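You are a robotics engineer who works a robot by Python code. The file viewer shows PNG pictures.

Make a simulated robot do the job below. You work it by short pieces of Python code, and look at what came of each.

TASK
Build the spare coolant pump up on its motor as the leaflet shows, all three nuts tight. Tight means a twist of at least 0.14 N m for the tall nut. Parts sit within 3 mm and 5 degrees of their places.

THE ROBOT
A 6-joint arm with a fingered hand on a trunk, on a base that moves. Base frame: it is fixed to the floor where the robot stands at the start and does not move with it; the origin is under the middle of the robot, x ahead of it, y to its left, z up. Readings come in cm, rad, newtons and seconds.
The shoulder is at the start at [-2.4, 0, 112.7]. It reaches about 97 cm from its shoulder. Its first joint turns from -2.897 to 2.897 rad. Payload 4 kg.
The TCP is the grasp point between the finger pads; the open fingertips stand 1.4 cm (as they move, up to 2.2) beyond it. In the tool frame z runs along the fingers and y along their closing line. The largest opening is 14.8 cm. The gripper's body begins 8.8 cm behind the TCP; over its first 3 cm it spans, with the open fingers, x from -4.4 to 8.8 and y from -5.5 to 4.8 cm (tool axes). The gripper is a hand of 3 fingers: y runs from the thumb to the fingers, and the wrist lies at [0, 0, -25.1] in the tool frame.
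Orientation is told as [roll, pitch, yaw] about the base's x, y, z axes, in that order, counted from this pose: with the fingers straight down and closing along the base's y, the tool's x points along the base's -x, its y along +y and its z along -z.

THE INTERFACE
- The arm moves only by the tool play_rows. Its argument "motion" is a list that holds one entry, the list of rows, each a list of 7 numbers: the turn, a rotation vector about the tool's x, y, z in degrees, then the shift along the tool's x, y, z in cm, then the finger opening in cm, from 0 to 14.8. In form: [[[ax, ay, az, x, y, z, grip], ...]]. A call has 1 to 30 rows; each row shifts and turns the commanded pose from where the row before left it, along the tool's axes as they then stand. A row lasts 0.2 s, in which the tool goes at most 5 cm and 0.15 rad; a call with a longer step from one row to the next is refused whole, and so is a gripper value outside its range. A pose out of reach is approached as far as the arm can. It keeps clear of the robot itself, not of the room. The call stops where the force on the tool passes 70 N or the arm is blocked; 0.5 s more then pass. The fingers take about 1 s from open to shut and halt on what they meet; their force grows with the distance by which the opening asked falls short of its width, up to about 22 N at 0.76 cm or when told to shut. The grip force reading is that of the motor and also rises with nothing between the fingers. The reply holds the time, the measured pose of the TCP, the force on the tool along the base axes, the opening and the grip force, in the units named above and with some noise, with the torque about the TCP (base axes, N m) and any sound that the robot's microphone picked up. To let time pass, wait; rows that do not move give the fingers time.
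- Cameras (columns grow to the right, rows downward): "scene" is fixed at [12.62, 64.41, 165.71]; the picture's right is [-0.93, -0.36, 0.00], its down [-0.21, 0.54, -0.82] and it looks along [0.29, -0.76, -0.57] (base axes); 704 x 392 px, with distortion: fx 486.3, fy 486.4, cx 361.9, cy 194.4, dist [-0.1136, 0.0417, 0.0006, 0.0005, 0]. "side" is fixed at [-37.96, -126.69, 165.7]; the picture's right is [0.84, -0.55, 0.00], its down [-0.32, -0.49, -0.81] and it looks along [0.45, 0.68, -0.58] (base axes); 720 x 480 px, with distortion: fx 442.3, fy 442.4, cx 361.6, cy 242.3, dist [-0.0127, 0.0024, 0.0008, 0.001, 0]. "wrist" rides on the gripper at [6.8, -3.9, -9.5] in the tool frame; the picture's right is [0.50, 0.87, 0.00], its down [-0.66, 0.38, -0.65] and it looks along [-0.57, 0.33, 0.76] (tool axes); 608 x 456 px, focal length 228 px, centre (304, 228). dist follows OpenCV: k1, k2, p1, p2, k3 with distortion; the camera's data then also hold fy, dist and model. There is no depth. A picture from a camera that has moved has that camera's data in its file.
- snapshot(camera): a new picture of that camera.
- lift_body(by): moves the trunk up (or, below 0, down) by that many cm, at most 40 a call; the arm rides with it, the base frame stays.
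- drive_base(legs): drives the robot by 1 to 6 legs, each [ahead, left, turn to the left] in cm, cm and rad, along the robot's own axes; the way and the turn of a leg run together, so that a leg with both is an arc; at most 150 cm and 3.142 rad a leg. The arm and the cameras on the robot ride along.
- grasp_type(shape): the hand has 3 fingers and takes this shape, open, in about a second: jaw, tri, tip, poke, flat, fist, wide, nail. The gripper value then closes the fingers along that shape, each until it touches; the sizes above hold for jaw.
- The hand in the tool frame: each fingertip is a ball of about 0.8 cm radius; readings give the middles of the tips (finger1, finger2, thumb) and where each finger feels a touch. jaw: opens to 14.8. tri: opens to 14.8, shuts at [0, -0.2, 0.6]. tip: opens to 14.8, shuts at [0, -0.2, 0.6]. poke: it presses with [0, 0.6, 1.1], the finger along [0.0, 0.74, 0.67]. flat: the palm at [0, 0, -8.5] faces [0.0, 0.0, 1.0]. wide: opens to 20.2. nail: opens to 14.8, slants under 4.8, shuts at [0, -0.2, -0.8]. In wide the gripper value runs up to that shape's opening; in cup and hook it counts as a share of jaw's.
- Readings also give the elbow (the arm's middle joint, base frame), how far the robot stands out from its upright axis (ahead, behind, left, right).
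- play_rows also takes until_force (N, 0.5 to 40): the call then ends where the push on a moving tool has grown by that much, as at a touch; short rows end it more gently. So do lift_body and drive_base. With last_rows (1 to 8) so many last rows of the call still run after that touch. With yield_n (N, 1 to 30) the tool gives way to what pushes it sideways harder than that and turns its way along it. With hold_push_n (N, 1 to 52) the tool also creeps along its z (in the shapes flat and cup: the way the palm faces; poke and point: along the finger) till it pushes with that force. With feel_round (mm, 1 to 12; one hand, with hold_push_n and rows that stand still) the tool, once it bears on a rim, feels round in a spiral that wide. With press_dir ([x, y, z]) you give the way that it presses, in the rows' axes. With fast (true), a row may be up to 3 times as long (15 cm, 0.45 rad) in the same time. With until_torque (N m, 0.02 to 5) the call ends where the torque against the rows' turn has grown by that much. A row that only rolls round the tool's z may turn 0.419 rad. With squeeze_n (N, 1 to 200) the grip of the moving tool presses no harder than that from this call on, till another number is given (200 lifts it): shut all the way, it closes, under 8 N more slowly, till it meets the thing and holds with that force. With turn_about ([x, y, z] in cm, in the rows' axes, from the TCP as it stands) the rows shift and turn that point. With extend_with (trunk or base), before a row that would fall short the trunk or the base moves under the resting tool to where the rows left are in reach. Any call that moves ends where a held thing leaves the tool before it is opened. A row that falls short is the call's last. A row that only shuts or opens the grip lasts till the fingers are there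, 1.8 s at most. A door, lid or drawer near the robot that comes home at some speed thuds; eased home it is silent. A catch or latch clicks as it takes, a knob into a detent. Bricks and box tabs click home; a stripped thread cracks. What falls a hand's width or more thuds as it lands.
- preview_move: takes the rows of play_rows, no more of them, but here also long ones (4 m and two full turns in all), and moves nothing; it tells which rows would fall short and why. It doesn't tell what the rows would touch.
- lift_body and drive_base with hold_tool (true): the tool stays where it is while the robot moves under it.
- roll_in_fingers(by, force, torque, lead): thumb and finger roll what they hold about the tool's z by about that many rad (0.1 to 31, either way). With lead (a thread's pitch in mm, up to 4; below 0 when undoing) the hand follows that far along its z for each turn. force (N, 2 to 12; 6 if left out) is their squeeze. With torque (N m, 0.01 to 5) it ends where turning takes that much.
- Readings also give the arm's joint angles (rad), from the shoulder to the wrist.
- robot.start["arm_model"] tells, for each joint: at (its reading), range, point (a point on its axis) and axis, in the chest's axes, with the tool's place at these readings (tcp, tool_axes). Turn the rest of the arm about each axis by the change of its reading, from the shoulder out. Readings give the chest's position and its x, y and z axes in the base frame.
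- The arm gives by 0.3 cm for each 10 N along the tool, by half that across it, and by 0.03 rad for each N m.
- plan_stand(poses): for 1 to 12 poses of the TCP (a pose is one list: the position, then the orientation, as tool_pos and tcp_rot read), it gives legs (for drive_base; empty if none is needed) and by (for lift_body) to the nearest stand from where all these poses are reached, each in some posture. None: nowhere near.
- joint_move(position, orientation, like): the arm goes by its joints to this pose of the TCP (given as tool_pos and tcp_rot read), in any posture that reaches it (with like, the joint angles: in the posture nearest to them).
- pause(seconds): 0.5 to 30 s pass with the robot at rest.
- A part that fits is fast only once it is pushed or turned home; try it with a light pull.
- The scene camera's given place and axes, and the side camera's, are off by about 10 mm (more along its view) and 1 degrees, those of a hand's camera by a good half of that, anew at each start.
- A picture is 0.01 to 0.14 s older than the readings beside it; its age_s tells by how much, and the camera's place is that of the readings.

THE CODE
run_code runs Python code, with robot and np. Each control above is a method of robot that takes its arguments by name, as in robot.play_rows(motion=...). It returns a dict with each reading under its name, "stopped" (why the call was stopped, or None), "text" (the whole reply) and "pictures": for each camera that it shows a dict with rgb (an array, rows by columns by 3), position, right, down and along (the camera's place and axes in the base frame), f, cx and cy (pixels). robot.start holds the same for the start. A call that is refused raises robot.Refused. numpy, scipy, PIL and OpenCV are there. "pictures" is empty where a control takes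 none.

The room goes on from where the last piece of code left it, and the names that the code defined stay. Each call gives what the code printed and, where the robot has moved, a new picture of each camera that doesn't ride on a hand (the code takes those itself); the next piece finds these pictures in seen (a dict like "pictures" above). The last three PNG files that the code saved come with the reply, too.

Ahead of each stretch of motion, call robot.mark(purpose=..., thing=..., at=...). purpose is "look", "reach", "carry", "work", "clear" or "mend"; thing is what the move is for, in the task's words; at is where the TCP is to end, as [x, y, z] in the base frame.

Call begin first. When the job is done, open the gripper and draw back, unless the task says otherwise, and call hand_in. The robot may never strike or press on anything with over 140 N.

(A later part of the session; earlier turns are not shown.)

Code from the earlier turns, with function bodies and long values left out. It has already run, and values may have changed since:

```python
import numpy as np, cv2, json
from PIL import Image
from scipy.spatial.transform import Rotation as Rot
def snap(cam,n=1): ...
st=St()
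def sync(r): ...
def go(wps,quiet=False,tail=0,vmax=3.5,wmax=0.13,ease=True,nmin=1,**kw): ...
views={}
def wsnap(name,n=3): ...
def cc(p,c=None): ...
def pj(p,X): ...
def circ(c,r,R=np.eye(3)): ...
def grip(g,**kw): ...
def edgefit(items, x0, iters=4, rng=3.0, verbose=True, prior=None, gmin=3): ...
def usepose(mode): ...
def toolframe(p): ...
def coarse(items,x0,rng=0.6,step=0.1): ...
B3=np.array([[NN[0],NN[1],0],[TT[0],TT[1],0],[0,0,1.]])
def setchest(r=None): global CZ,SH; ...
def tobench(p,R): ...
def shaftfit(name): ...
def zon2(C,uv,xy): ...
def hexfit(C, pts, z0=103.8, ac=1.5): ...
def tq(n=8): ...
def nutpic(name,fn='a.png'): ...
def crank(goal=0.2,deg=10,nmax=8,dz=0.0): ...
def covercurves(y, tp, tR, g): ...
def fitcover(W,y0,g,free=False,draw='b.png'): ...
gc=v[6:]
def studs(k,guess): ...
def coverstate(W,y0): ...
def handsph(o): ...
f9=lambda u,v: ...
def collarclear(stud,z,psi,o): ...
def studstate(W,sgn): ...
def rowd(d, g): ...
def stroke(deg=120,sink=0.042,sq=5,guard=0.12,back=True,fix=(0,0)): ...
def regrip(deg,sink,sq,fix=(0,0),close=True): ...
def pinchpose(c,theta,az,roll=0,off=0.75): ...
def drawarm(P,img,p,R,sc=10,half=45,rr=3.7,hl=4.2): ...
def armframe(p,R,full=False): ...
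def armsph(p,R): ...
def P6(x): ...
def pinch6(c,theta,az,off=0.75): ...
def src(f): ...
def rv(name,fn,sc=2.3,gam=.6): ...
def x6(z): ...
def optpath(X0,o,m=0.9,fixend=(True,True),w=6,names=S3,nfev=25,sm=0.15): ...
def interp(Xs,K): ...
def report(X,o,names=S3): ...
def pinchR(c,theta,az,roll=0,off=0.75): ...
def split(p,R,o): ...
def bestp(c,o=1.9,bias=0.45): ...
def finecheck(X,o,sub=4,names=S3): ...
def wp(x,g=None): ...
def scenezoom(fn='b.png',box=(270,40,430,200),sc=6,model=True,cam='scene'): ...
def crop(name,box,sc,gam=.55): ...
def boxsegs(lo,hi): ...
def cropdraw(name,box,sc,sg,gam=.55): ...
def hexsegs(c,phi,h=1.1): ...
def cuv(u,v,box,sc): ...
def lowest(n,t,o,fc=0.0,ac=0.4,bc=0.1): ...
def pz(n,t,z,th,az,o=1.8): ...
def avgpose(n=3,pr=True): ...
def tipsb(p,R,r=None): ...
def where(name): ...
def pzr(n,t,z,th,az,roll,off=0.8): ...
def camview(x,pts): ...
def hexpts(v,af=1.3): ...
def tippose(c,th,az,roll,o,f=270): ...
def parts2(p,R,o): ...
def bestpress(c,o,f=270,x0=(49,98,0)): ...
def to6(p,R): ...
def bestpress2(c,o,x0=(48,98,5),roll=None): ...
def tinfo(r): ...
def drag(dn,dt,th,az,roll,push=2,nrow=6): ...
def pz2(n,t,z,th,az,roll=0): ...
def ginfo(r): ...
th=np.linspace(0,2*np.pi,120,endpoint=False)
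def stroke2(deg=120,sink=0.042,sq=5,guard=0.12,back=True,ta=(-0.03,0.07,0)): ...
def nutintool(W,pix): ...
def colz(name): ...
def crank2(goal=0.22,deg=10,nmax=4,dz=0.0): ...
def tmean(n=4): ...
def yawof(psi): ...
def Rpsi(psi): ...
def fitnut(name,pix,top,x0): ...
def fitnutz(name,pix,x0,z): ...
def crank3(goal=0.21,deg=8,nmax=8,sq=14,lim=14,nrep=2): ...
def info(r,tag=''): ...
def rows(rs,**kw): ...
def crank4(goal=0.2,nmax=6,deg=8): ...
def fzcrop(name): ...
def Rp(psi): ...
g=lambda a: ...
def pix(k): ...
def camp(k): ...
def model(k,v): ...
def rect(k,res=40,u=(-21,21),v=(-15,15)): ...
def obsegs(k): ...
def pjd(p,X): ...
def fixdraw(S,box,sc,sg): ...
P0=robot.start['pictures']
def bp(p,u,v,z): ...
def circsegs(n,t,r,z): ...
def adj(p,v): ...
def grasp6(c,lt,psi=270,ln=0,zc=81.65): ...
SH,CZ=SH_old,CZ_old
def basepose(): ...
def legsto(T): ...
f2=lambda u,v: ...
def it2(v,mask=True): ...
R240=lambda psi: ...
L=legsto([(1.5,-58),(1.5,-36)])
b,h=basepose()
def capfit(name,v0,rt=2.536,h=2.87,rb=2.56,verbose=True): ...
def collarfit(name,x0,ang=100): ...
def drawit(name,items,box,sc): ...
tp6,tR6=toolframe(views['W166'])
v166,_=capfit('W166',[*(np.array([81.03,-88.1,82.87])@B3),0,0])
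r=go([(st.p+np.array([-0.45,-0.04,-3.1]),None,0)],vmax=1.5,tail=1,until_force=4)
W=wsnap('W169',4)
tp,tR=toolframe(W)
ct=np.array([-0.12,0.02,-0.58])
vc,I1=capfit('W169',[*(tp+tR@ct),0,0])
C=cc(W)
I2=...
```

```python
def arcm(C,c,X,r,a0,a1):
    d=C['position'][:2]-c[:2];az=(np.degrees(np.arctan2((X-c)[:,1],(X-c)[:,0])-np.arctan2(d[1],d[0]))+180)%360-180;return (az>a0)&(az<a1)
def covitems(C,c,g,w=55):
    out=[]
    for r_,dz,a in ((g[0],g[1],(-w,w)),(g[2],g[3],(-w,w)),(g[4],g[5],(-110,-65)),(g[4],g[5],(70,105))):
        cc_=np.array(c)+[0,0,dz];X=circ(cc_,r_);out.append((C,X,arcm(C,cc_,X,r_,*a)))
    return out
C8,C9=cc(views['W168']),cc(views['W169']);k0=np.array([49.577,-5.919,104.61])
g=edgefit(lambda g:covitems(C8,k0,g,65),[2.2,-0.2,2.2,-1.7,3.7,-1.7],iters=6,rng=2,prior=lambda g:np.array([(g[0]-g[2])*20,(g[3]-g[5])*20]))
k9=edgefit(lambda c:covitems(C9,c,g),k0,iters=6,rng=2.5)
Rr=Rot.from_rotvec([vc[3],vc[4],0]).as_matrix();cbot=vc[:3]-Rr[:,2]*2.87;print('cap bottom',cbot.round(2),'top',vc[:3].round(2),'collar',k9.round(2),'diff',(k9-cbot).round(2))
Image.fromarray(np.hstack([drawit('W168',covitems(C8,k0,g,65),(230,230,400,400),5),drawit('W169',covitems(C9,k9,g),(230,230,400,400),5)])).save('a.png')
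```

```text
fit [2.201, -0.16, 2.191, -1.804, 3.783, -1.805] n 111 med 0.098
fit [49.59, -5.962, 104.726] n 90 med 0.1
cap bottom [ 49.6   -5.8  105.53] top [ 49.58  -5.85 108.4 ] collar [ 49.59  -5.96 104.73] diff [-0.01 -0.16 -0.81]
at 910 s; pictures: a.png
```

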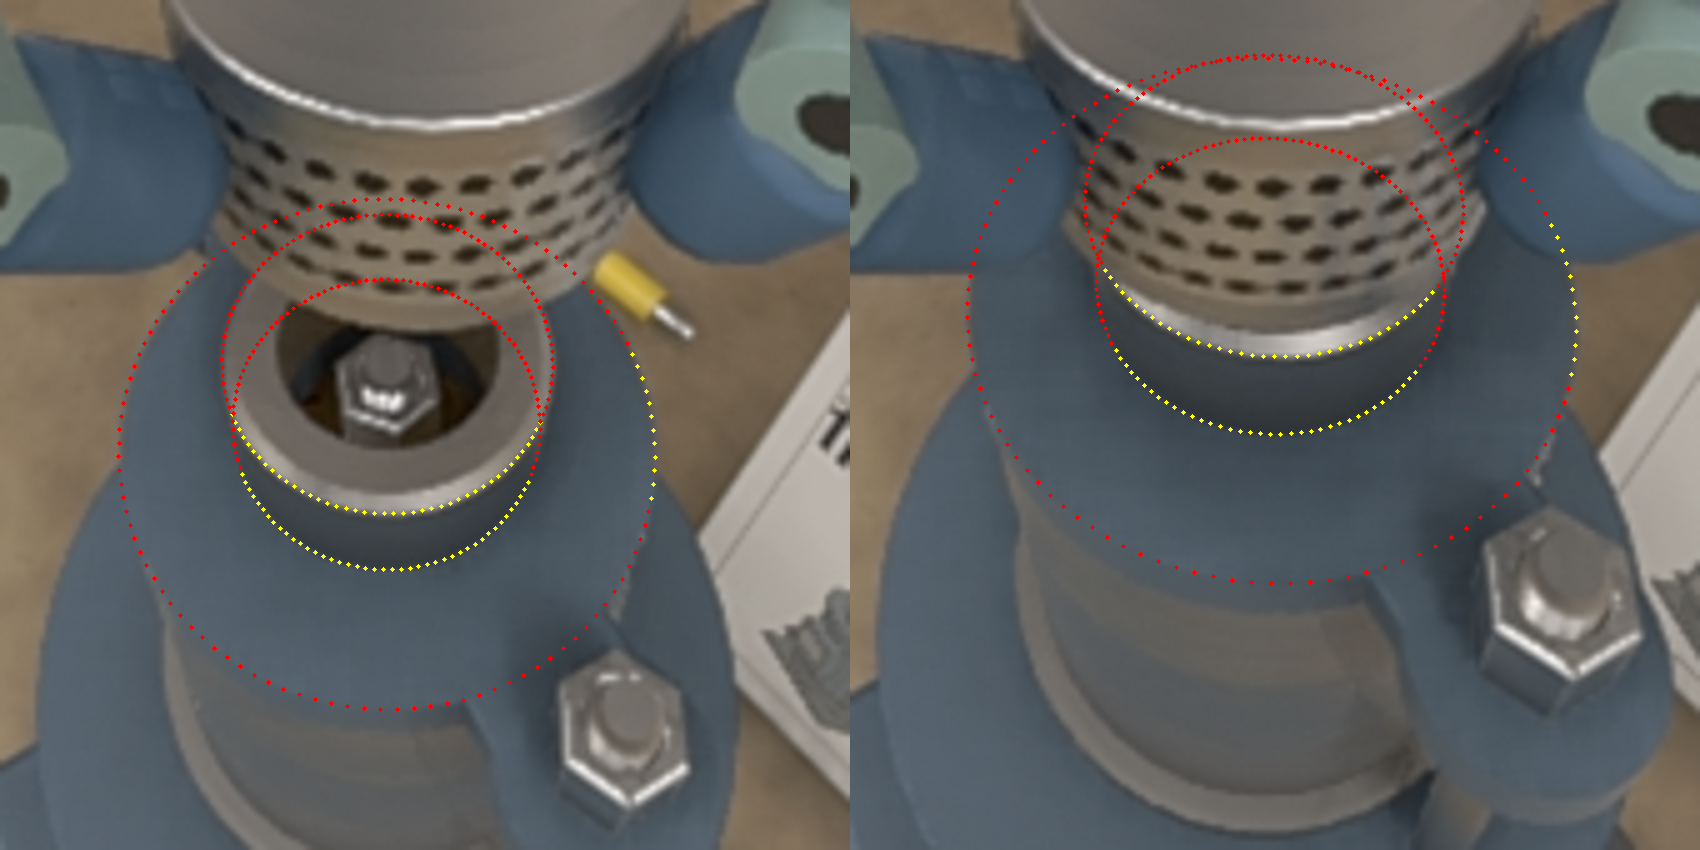

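```python
Rn=Rot.from_rotvec([-0.010,0.005,0]).as_matrix()@st.R
p0=st.p.copy()
r=go([(p0+np.array([0.0,-0.13,-0.45]),Rn,0),(p0+np.array([0.0,-0.13,-2.75]),Rn,0)],vmax=0.35,until_force=5,tail=2)
print(r['text'].split('\n')[0:6],(np.array(r['tool_pos'])-p0).round(2))
W=wsnap('W170',4);usepose('pic');tp,tR=toolframe(W)
vc,I1=capfit('W170',[*(tp+tR@ct),0,0]);print('cap top in tool',(tR.T@(vc[:3]-tp)).round(2),'tilt deg',np.degrees(vc[3:]).round(1))
Image.fromarray(drawit('W170',I1,(200,150,420,370),5)).save('a.png')
```

```text
stopped: stopped in row 11: the force on the tool changed by as much as was asked; the commanded pose now lies on the row's line, as far along as the tool got | t=912.6 tool_pos=[49.45, -5.94, 105.31] tcp_rot=[0.058, -0.11, 0.285] ft_force=[-1.9, 0.6, 2.1] torque=[0.01, 0.04, -0.03] opening=4.58 finger_force=8.4 fingertips=[[2.65, 1.56, 0.51], [-2.68, 1.46, 0.47], [0.06, -2.98, 0.67]] joint angles=[-0.71, 0.651, 0.0, 1.138, -0.049, 1.134, -1.384]
    ['touch: [[2.24, 1.23, 0.55], [-2.14, 1.28, 0.45], [0.02, -2.41, 0.62]]', "joints allow a turn about the tool's z of: [4.363, -1.571]", 'heard: snap', 'stops so far: 1', "stopped in row 11: the force on the tool changed by as much as was asked; the commanded pose now lies on the row's line, as far along as the tool got"]
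['t: 912.6', 'tool_pos: [49.45, -5.94, 105.31]', 'tcp_rot: [0.058, -0.11, 0.285]', 'ft_force: [-1.9, 0.6, 2.1]', 'torque: [0.01, 0.04, -0.03]', 'opening: 4.58'] [-0.13  0.05 -2.56]
fit [49.579, -5.898, 105.927, -0.004, 0.003] n 138 med 0.197
cap top in tool [-0.11  0.06 -0.61] tilt deg [-0.2  0.2]
at 913 s; pictures: scene, side, a.png
```

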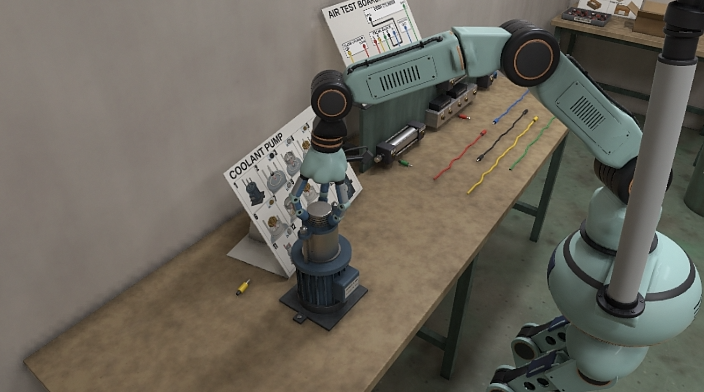

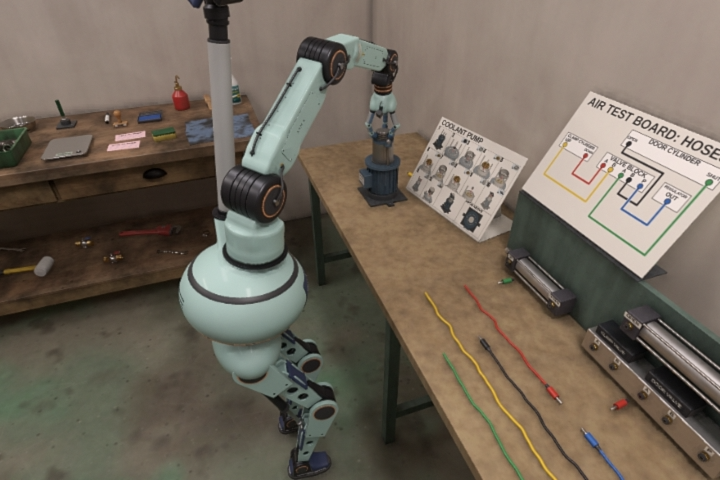

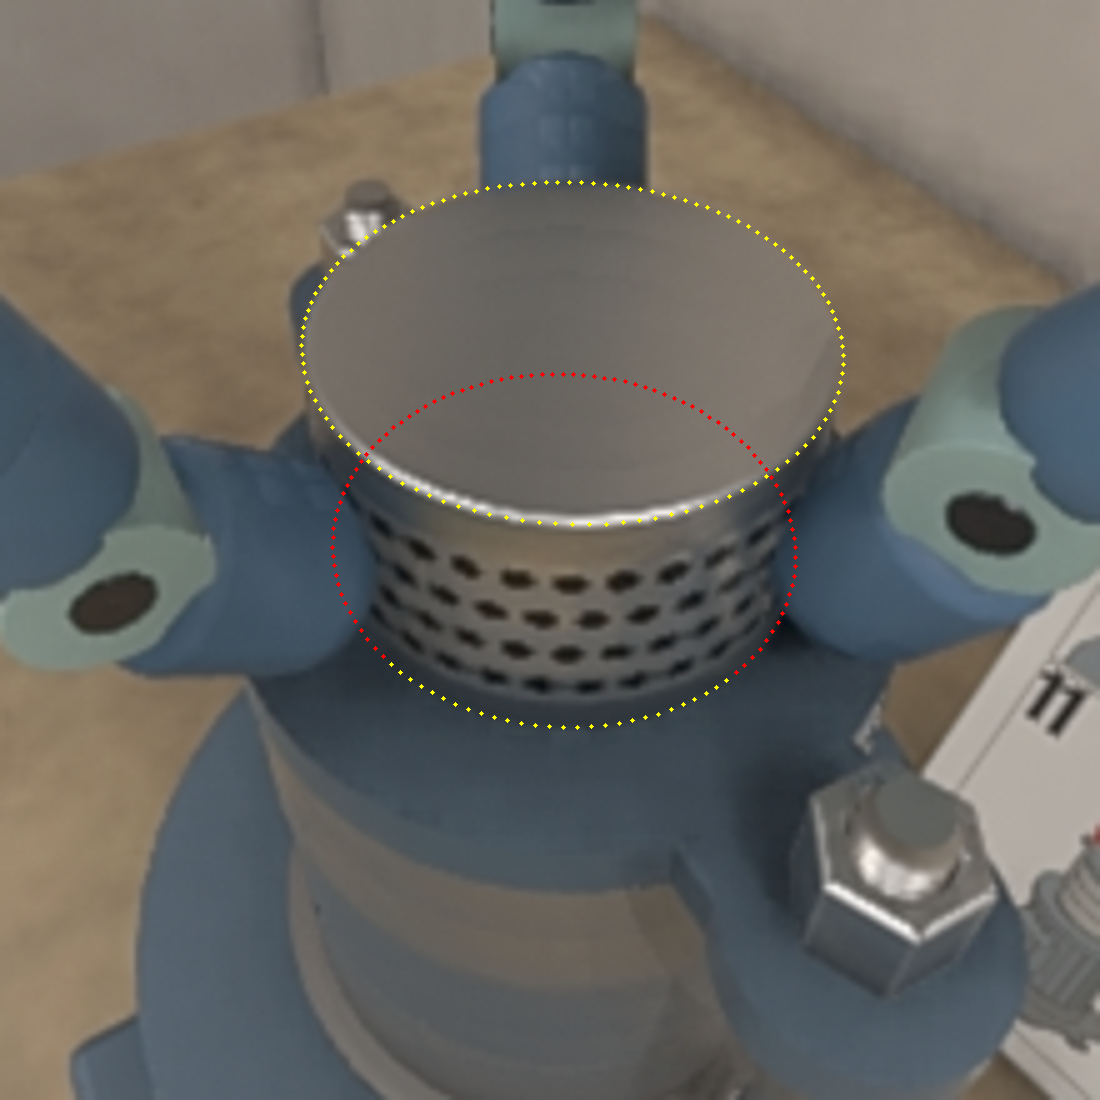

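```python
robot.mark(purpose='work',thing='strainer cap',at=[49.5,-5.95,105.5])
r=robot.pause(seconds=0.5);print(r['mean force'])
up=st.R.T@np.array([0,0,0.06])
r=rows([[0,0,0,*up,0]]*4+[[0]*7]*3,until_force=4.5);print(r['stopped'],r['tool_pos'],r.get('mean force'),r['ft_force'],r.get('heard'))
W=wsnap('W171',4);usepose('pic');tp,tR=toolframe(W)
vc,I1=capfit('W171',[*(tp+tR@ct),0,0]);print('cap top in tool',(tR.T@(vc[:3]-tp)).round(2),'tilt deg',np.degrees(vc[3:]).round(1))
Image.fromarray(np.hstack([crop(k,(240,170,410,360),5,.6) for k in ('W170','W171')])).save('a.png')
```

```text
[-1.41, 1.12, 1.32]
None [49.48, -5.94, 105.34] [-2.83, -0.23, -1.13] [-3.2, 0.3, -1.8] None
fit [49.59, -5.895, 105.92, -0.004, 0.003] n 141 med 0.181
cap top in tool [-0.07  0.07 -0.58] tilt deg [-0.2  0.2]
at 915 s; pictures: scene, side, a.png
```

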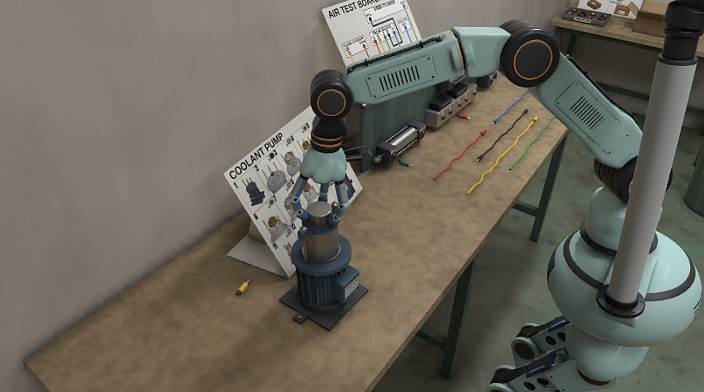

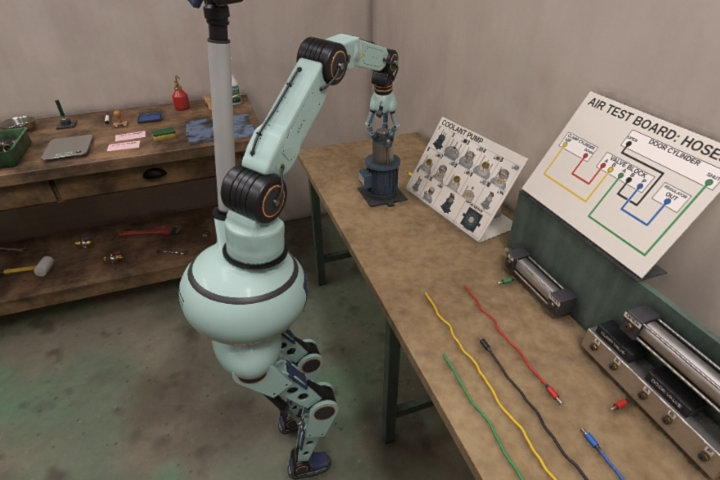

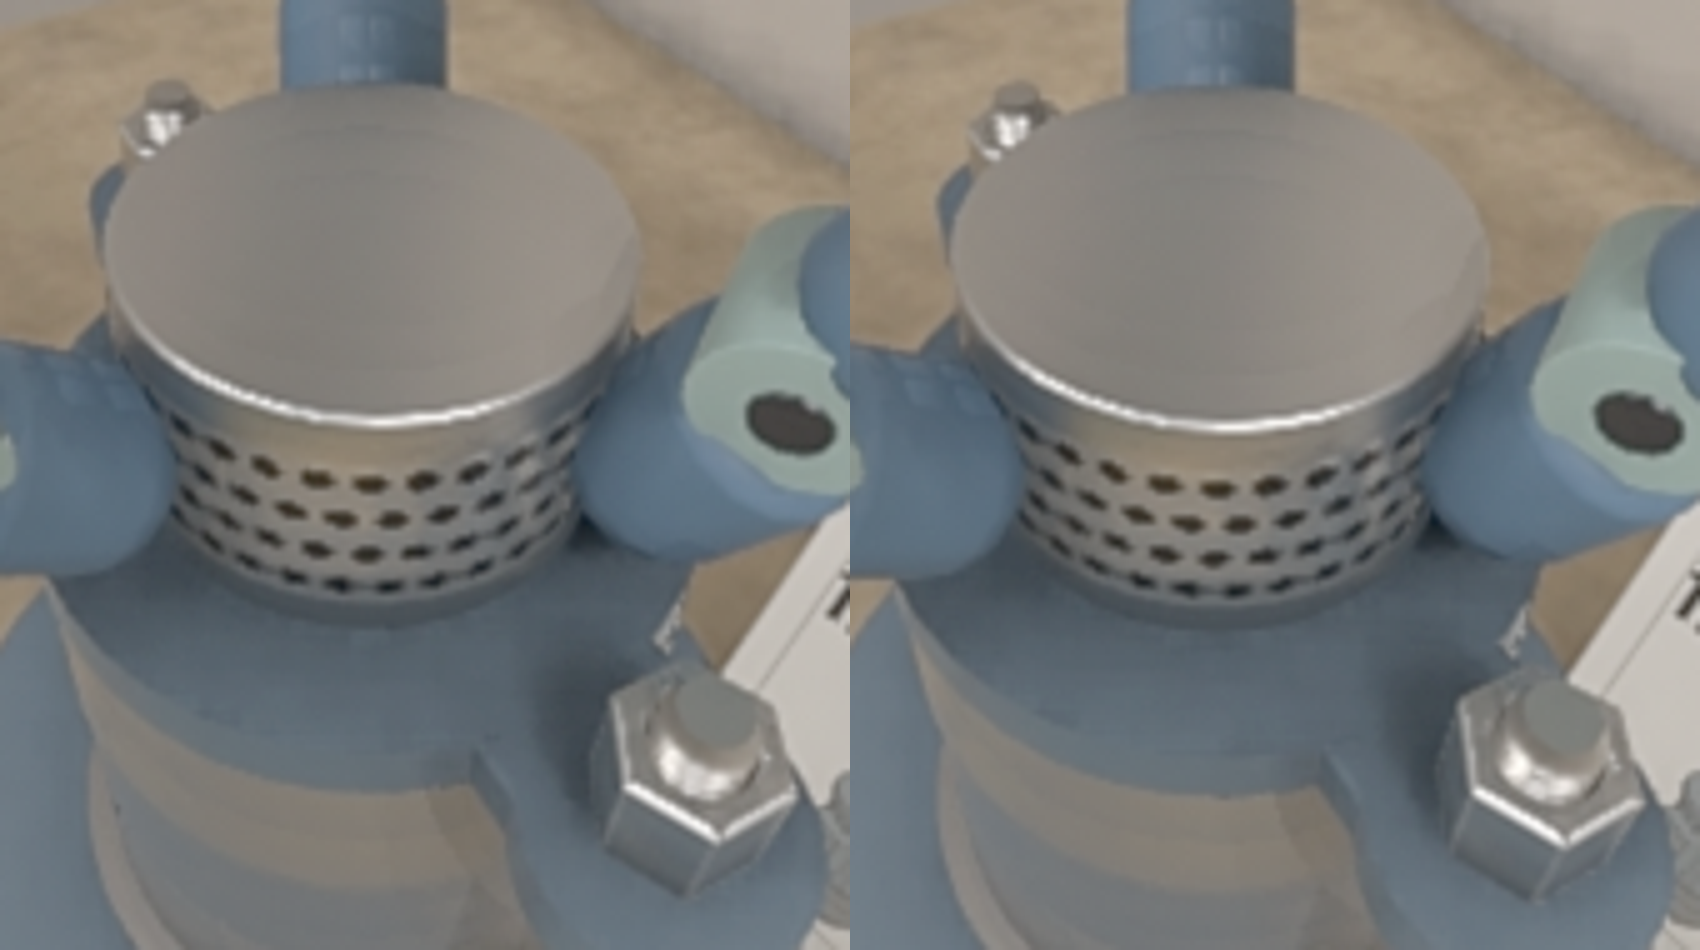

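```python
r=rows([[0,0,0,*up,0]]*2+[[0]*7]*3,until_force=3.5);print(r['stopped'],r['tool_pos'],r.get('mean force'),r['ft_force'],'heard' in r['text'])
W=wsnap('W172',4);usepose('pic');tp,tR=toolframe(W)
vc,I1=capfit('W172',[*(tp+tR@ct),0,0]);print('cap top in tool',(tR.T@(vc[:3]-tp)).round(2),'tilt deg',np.degrees(vc[3:]).round(1))
Image.fromarray(np.hstack([crop(k,(240,170,410,360),5,.6) for k in ('W170','W172')])).save('a.png')
```

```text
stopped in row 3: the force on the tool changed by as much as was asked; the commanded pose now lies on the row's line, as far along as the tool got [49.48, -5.96, 105.35] None [-1.6, 1.0, 0.0] False
fit [49.584, -5.894, 105.925, -0.003, 0.003] n 142 med 0.192
cap top in tool [-0.08  0.09 -0.57] tilt deg [-0.2  0.2]
at 916 s; pictures: scene, side, a.png
```

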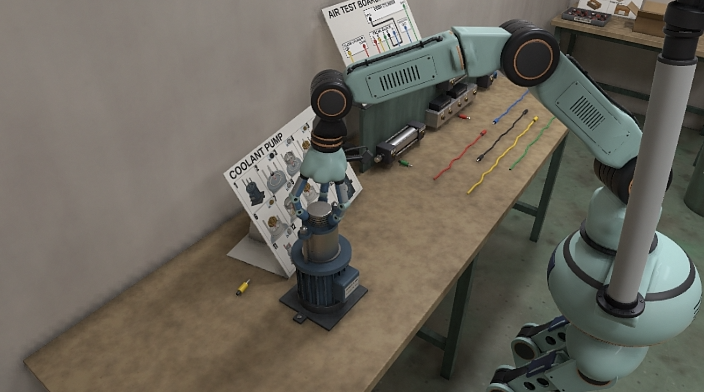

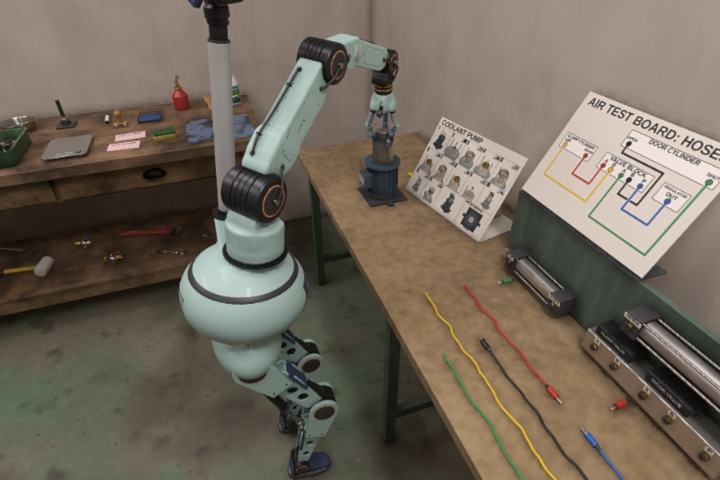

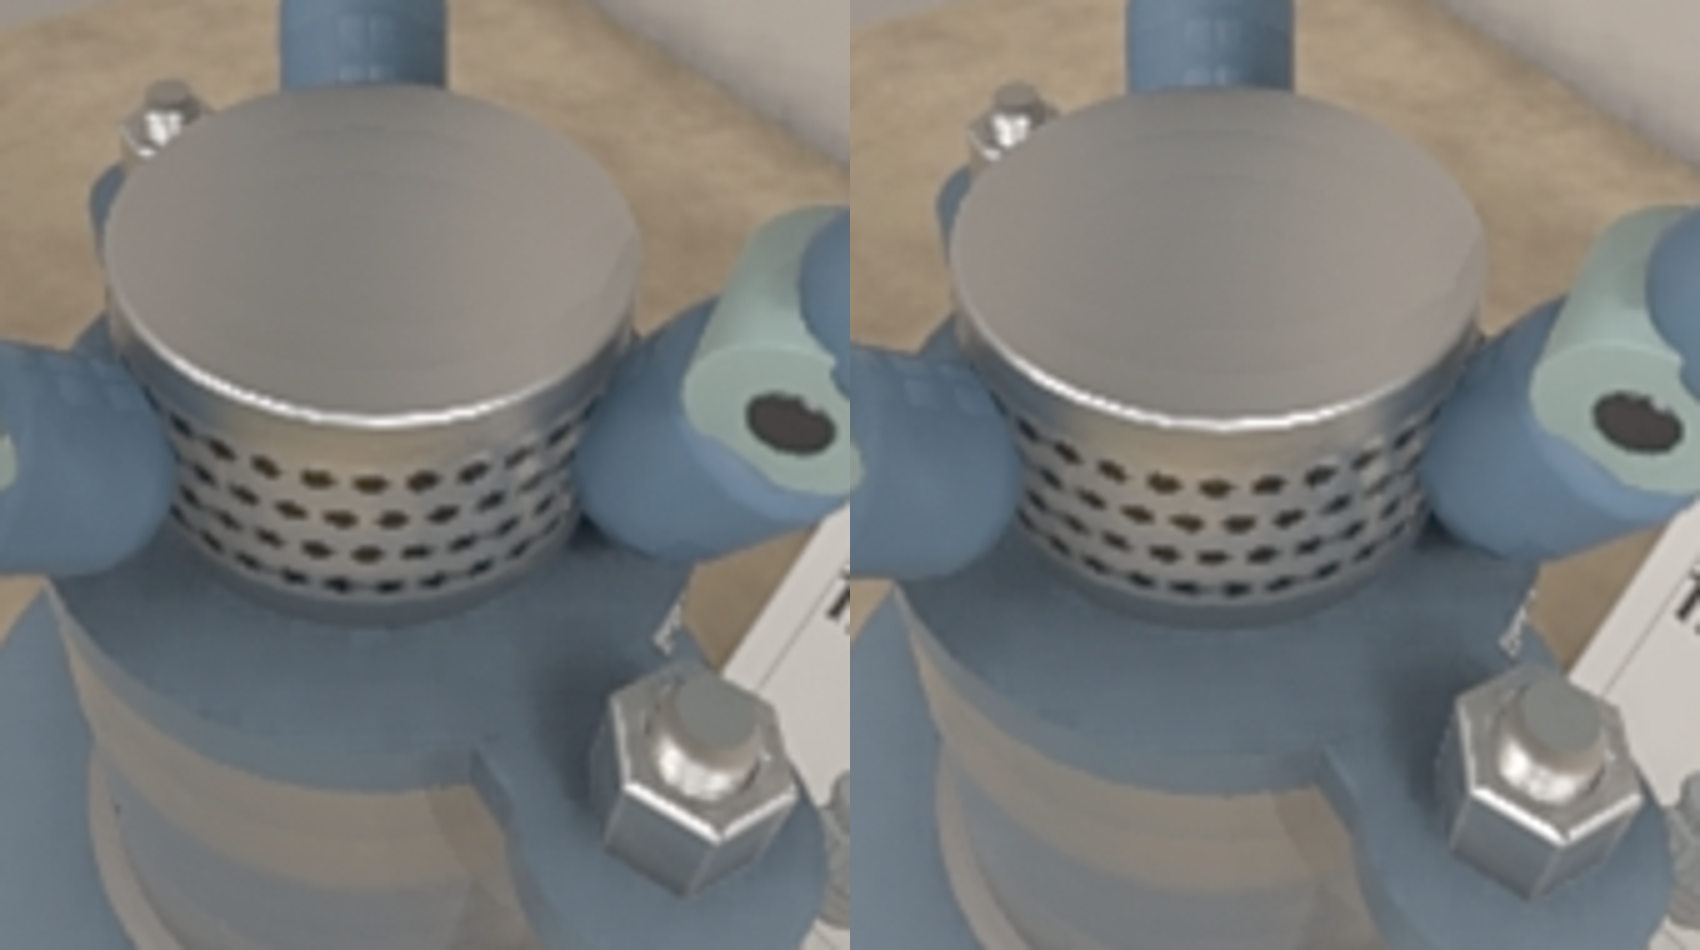

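```python
x0=to6(*tobench(st.p,st.R));print(x0)
E=[[x0[0],x0[1],x0[2]+2.2,*x0[3:]],[x0[0]-0.3,x0[1]-0.4,x0[2]+5.5,*x0[3:]],[45,0.5,114.5,240,-2,-3.5],[39,-6,116,240,0,0]]
wps=[wp(x,g_) for x,g_ in zip(E,(6.2,6.6,7,7))]
robot.mark(purpose='clear',thing='strainer cap',at=[float(v) for v in wps[-1][0]])
r=grip(6.0,squeeze_n=8)
r=go(wps,vmax=2.8)
W=wsnap('W173',4);usepose('pic')
Image.fromarray(crop('W173',(200,180,420,400),5,.75)).save('a.png')
scenezoom('b.png',box=(250,170,400,345),sc=6)
scenezoom('c.png',box=(335,105,435,220),sc=8,cam='side')
```

```text
[ 49.51   5.67 105.35 239.49  -3.81  -6.05]
stopped: None | t=916.8 tool_pos=[49.58, -6.08, 105.4] tcp_rot=[0.059, -0.111, 0.284] ft_force=[-0.6, 0.0, 0.6] torque=[0.0, 0.02, -0.01] opening=5.89 finger_force=0.1 fingertips=[[3.34, 1.91, 0.55], [-3.33, 1.86, 0.61], [0.01, -3.83, 0.57]] joint angles=[-0.71, 0.651, 0.0, 1.136, -0.049, 1.136, -1.386]
    ['mean force: [-0.55, -0.08, -0.06]', "joints allow a turn about the tool's z of: [4.363, -1.571]", 'stops so far: 1']
stopped: None | t=919.2 tool_pos=[36.59, -15.12, 116.25] tcp_rot=[0.003, -0.002, 0.296] ft_force=[-0.3, 0.2, 0.2] torque=[0.0, 0.0, 0.02] opening=6.95 finger_force=0.1 fingertips=[[3.74, 2.21, 0.62], [-3.69, 2.09, 0.64], [-0.02, -4.29, 0.6]] joint angles=[-0.7, 0.22, 0.0, 1.524, -0.084, 1.299, -1.393]
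    ["joints allow a turn about the tool's z of: [4.363, -1.571]", 'stops so far: 1']
at 919 s; pictures: scene, side, a.png, b.png, c.png
```

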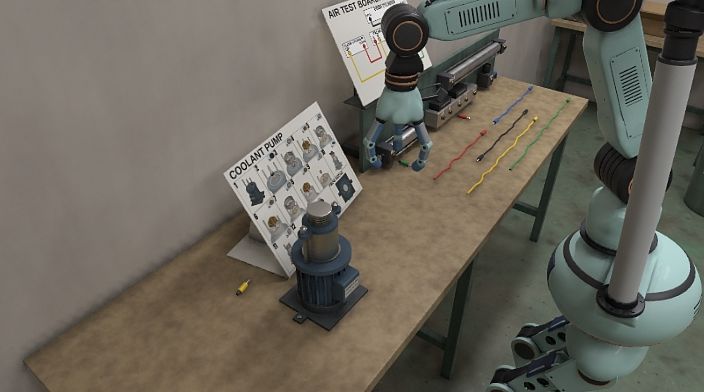

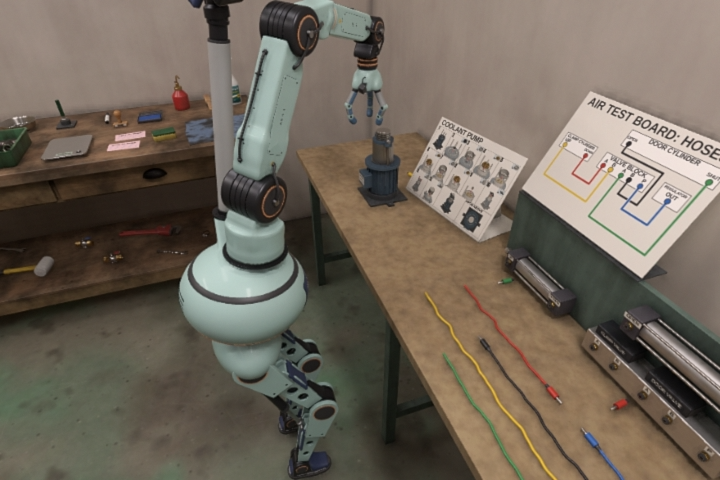

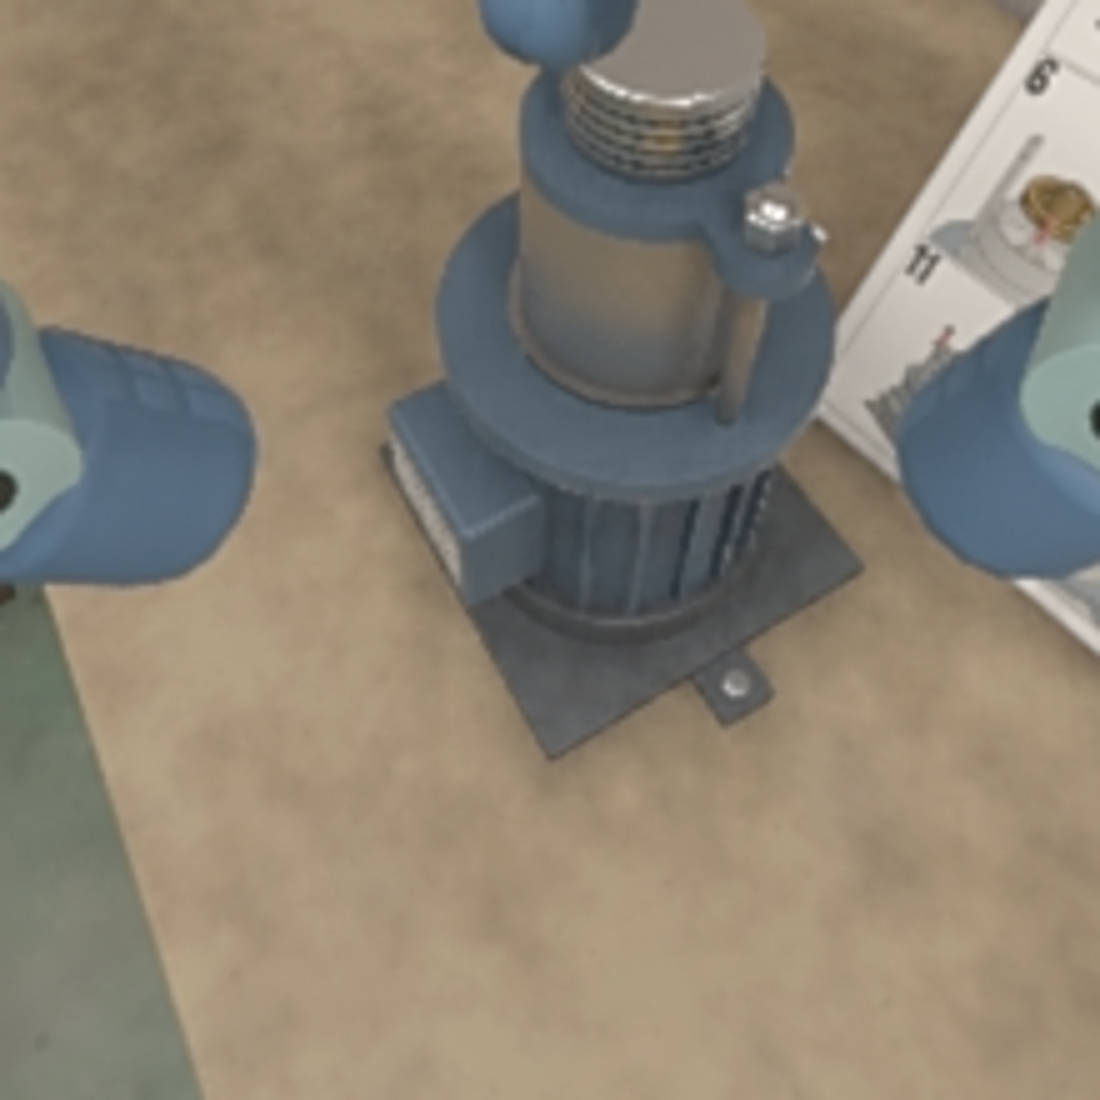

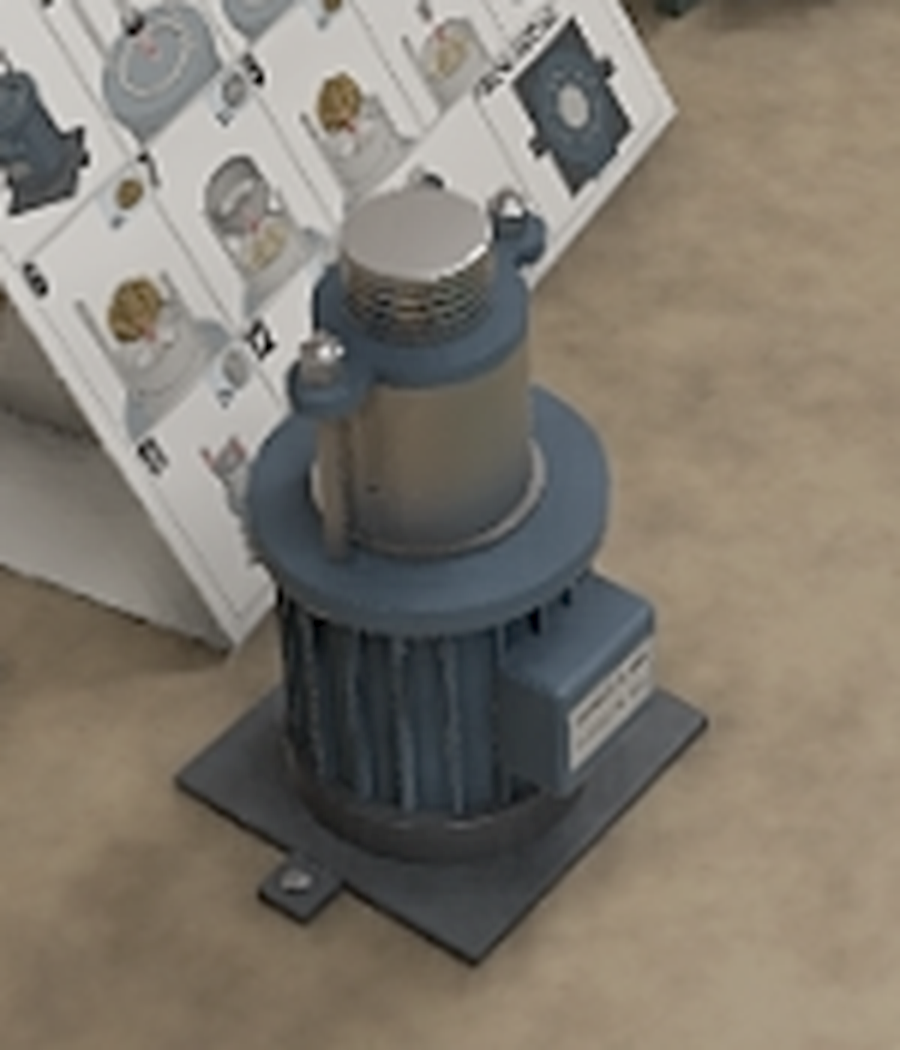

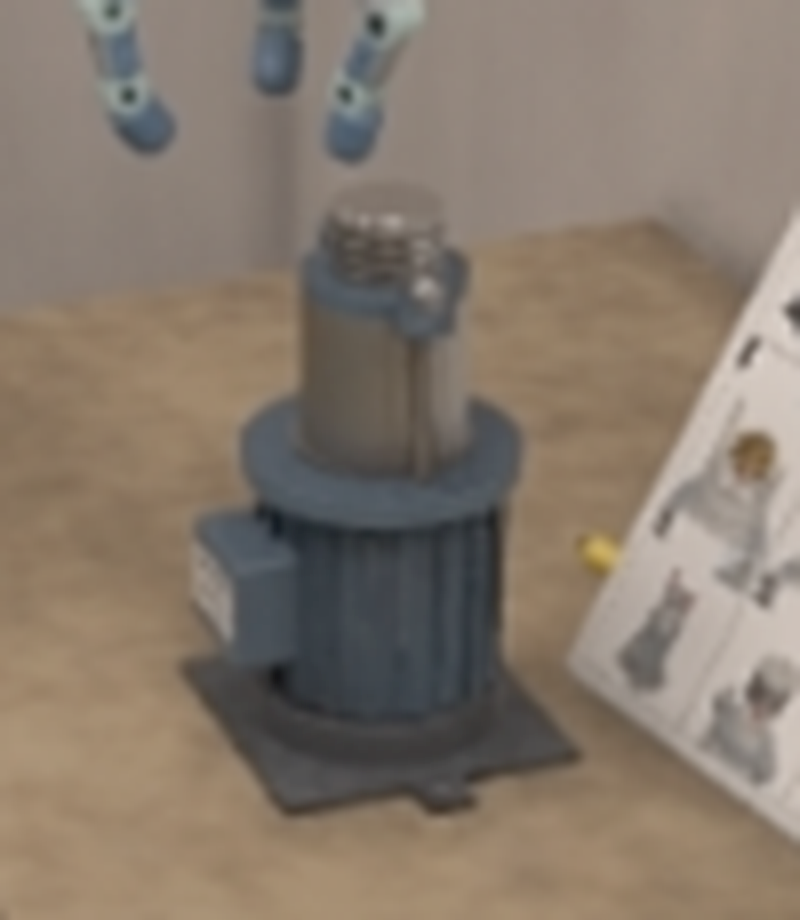

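```python
N=snap('scene',4);a=np.array(P0['scene']['rgb']);b_=N['rgb']
box=(170,0,600,345)
z=lambda im:np.array(Image.fromarray(im).crop(box).resize(((box[2]-box[0])*2,(box[3]-box[1])*2),Image.LANCZOS))
Image.fromarray(np.hstack([z(a),z(b_)])).save('a.png')
N2=snap('side',4);box=(290,80,720,480)
Image.fromarray(np.hstack([z(np.array(P0['side']['rgb'])),z(N2['rgb'])])).save('b.png')
```

```text
at 919 s; pictures: a.png, b.png
```

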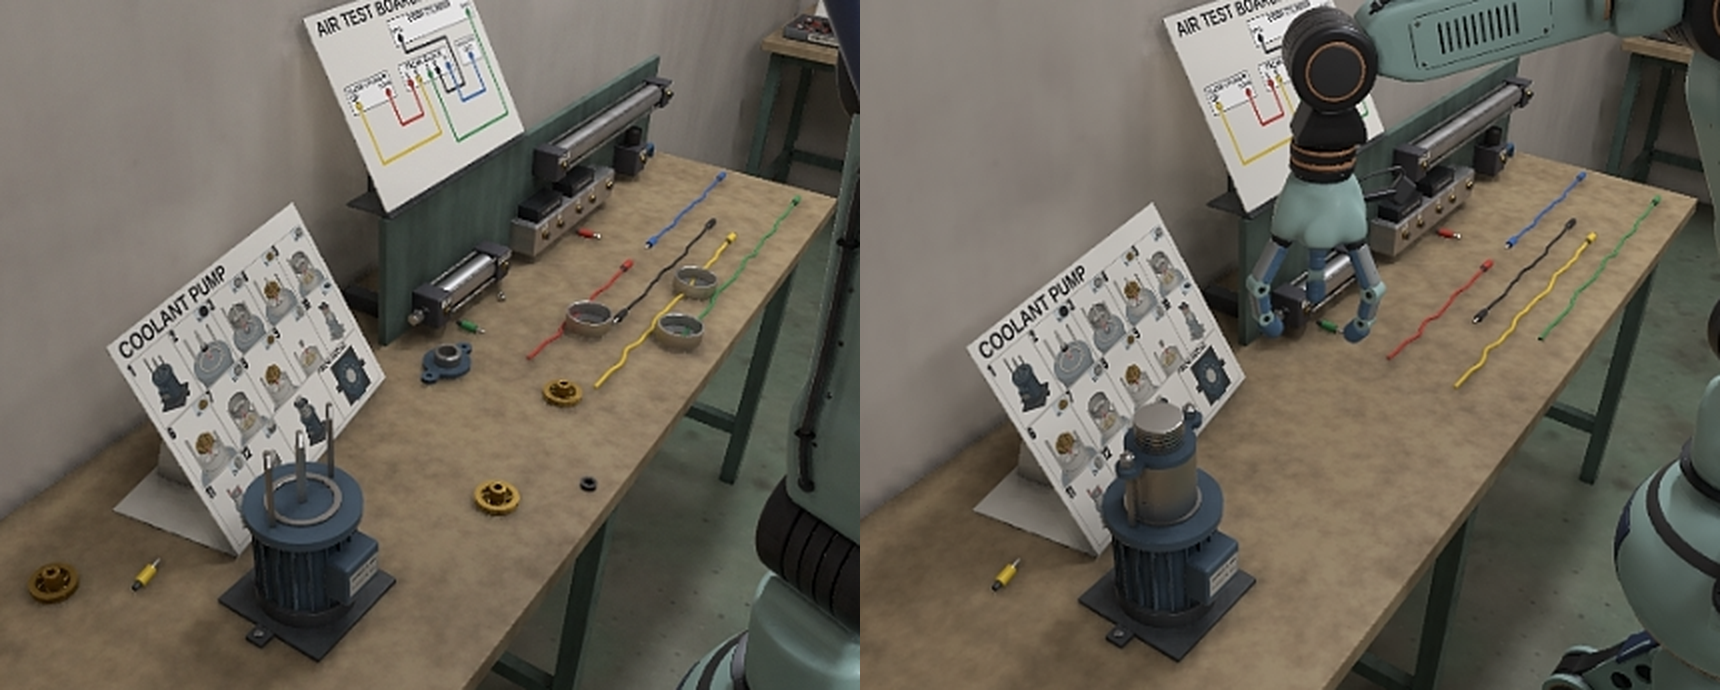

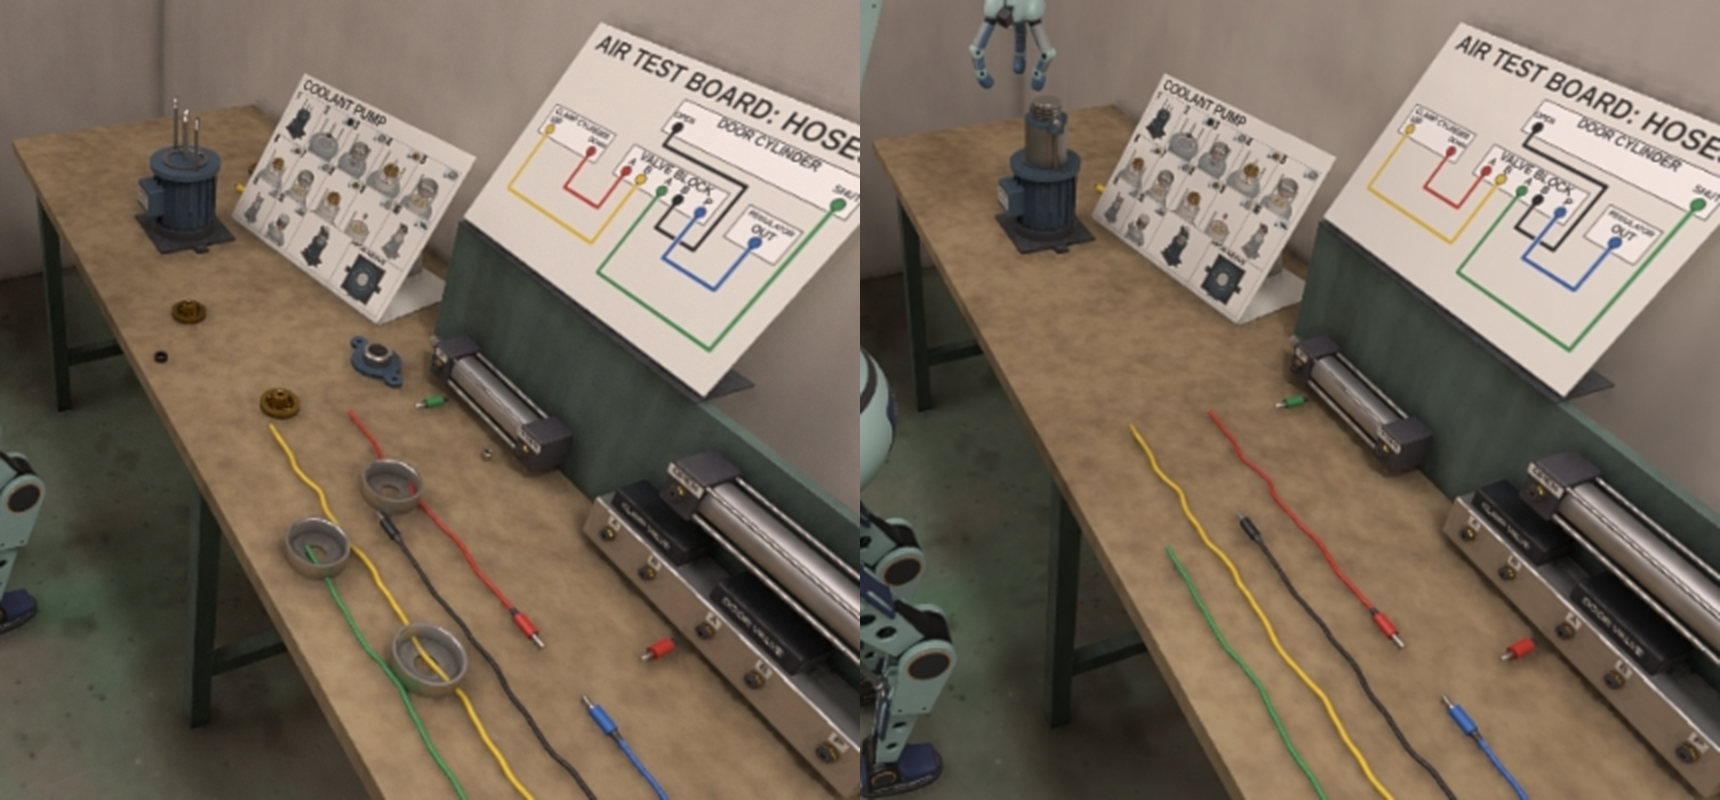

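Request:
hand_in()

```text
Handed in.
```

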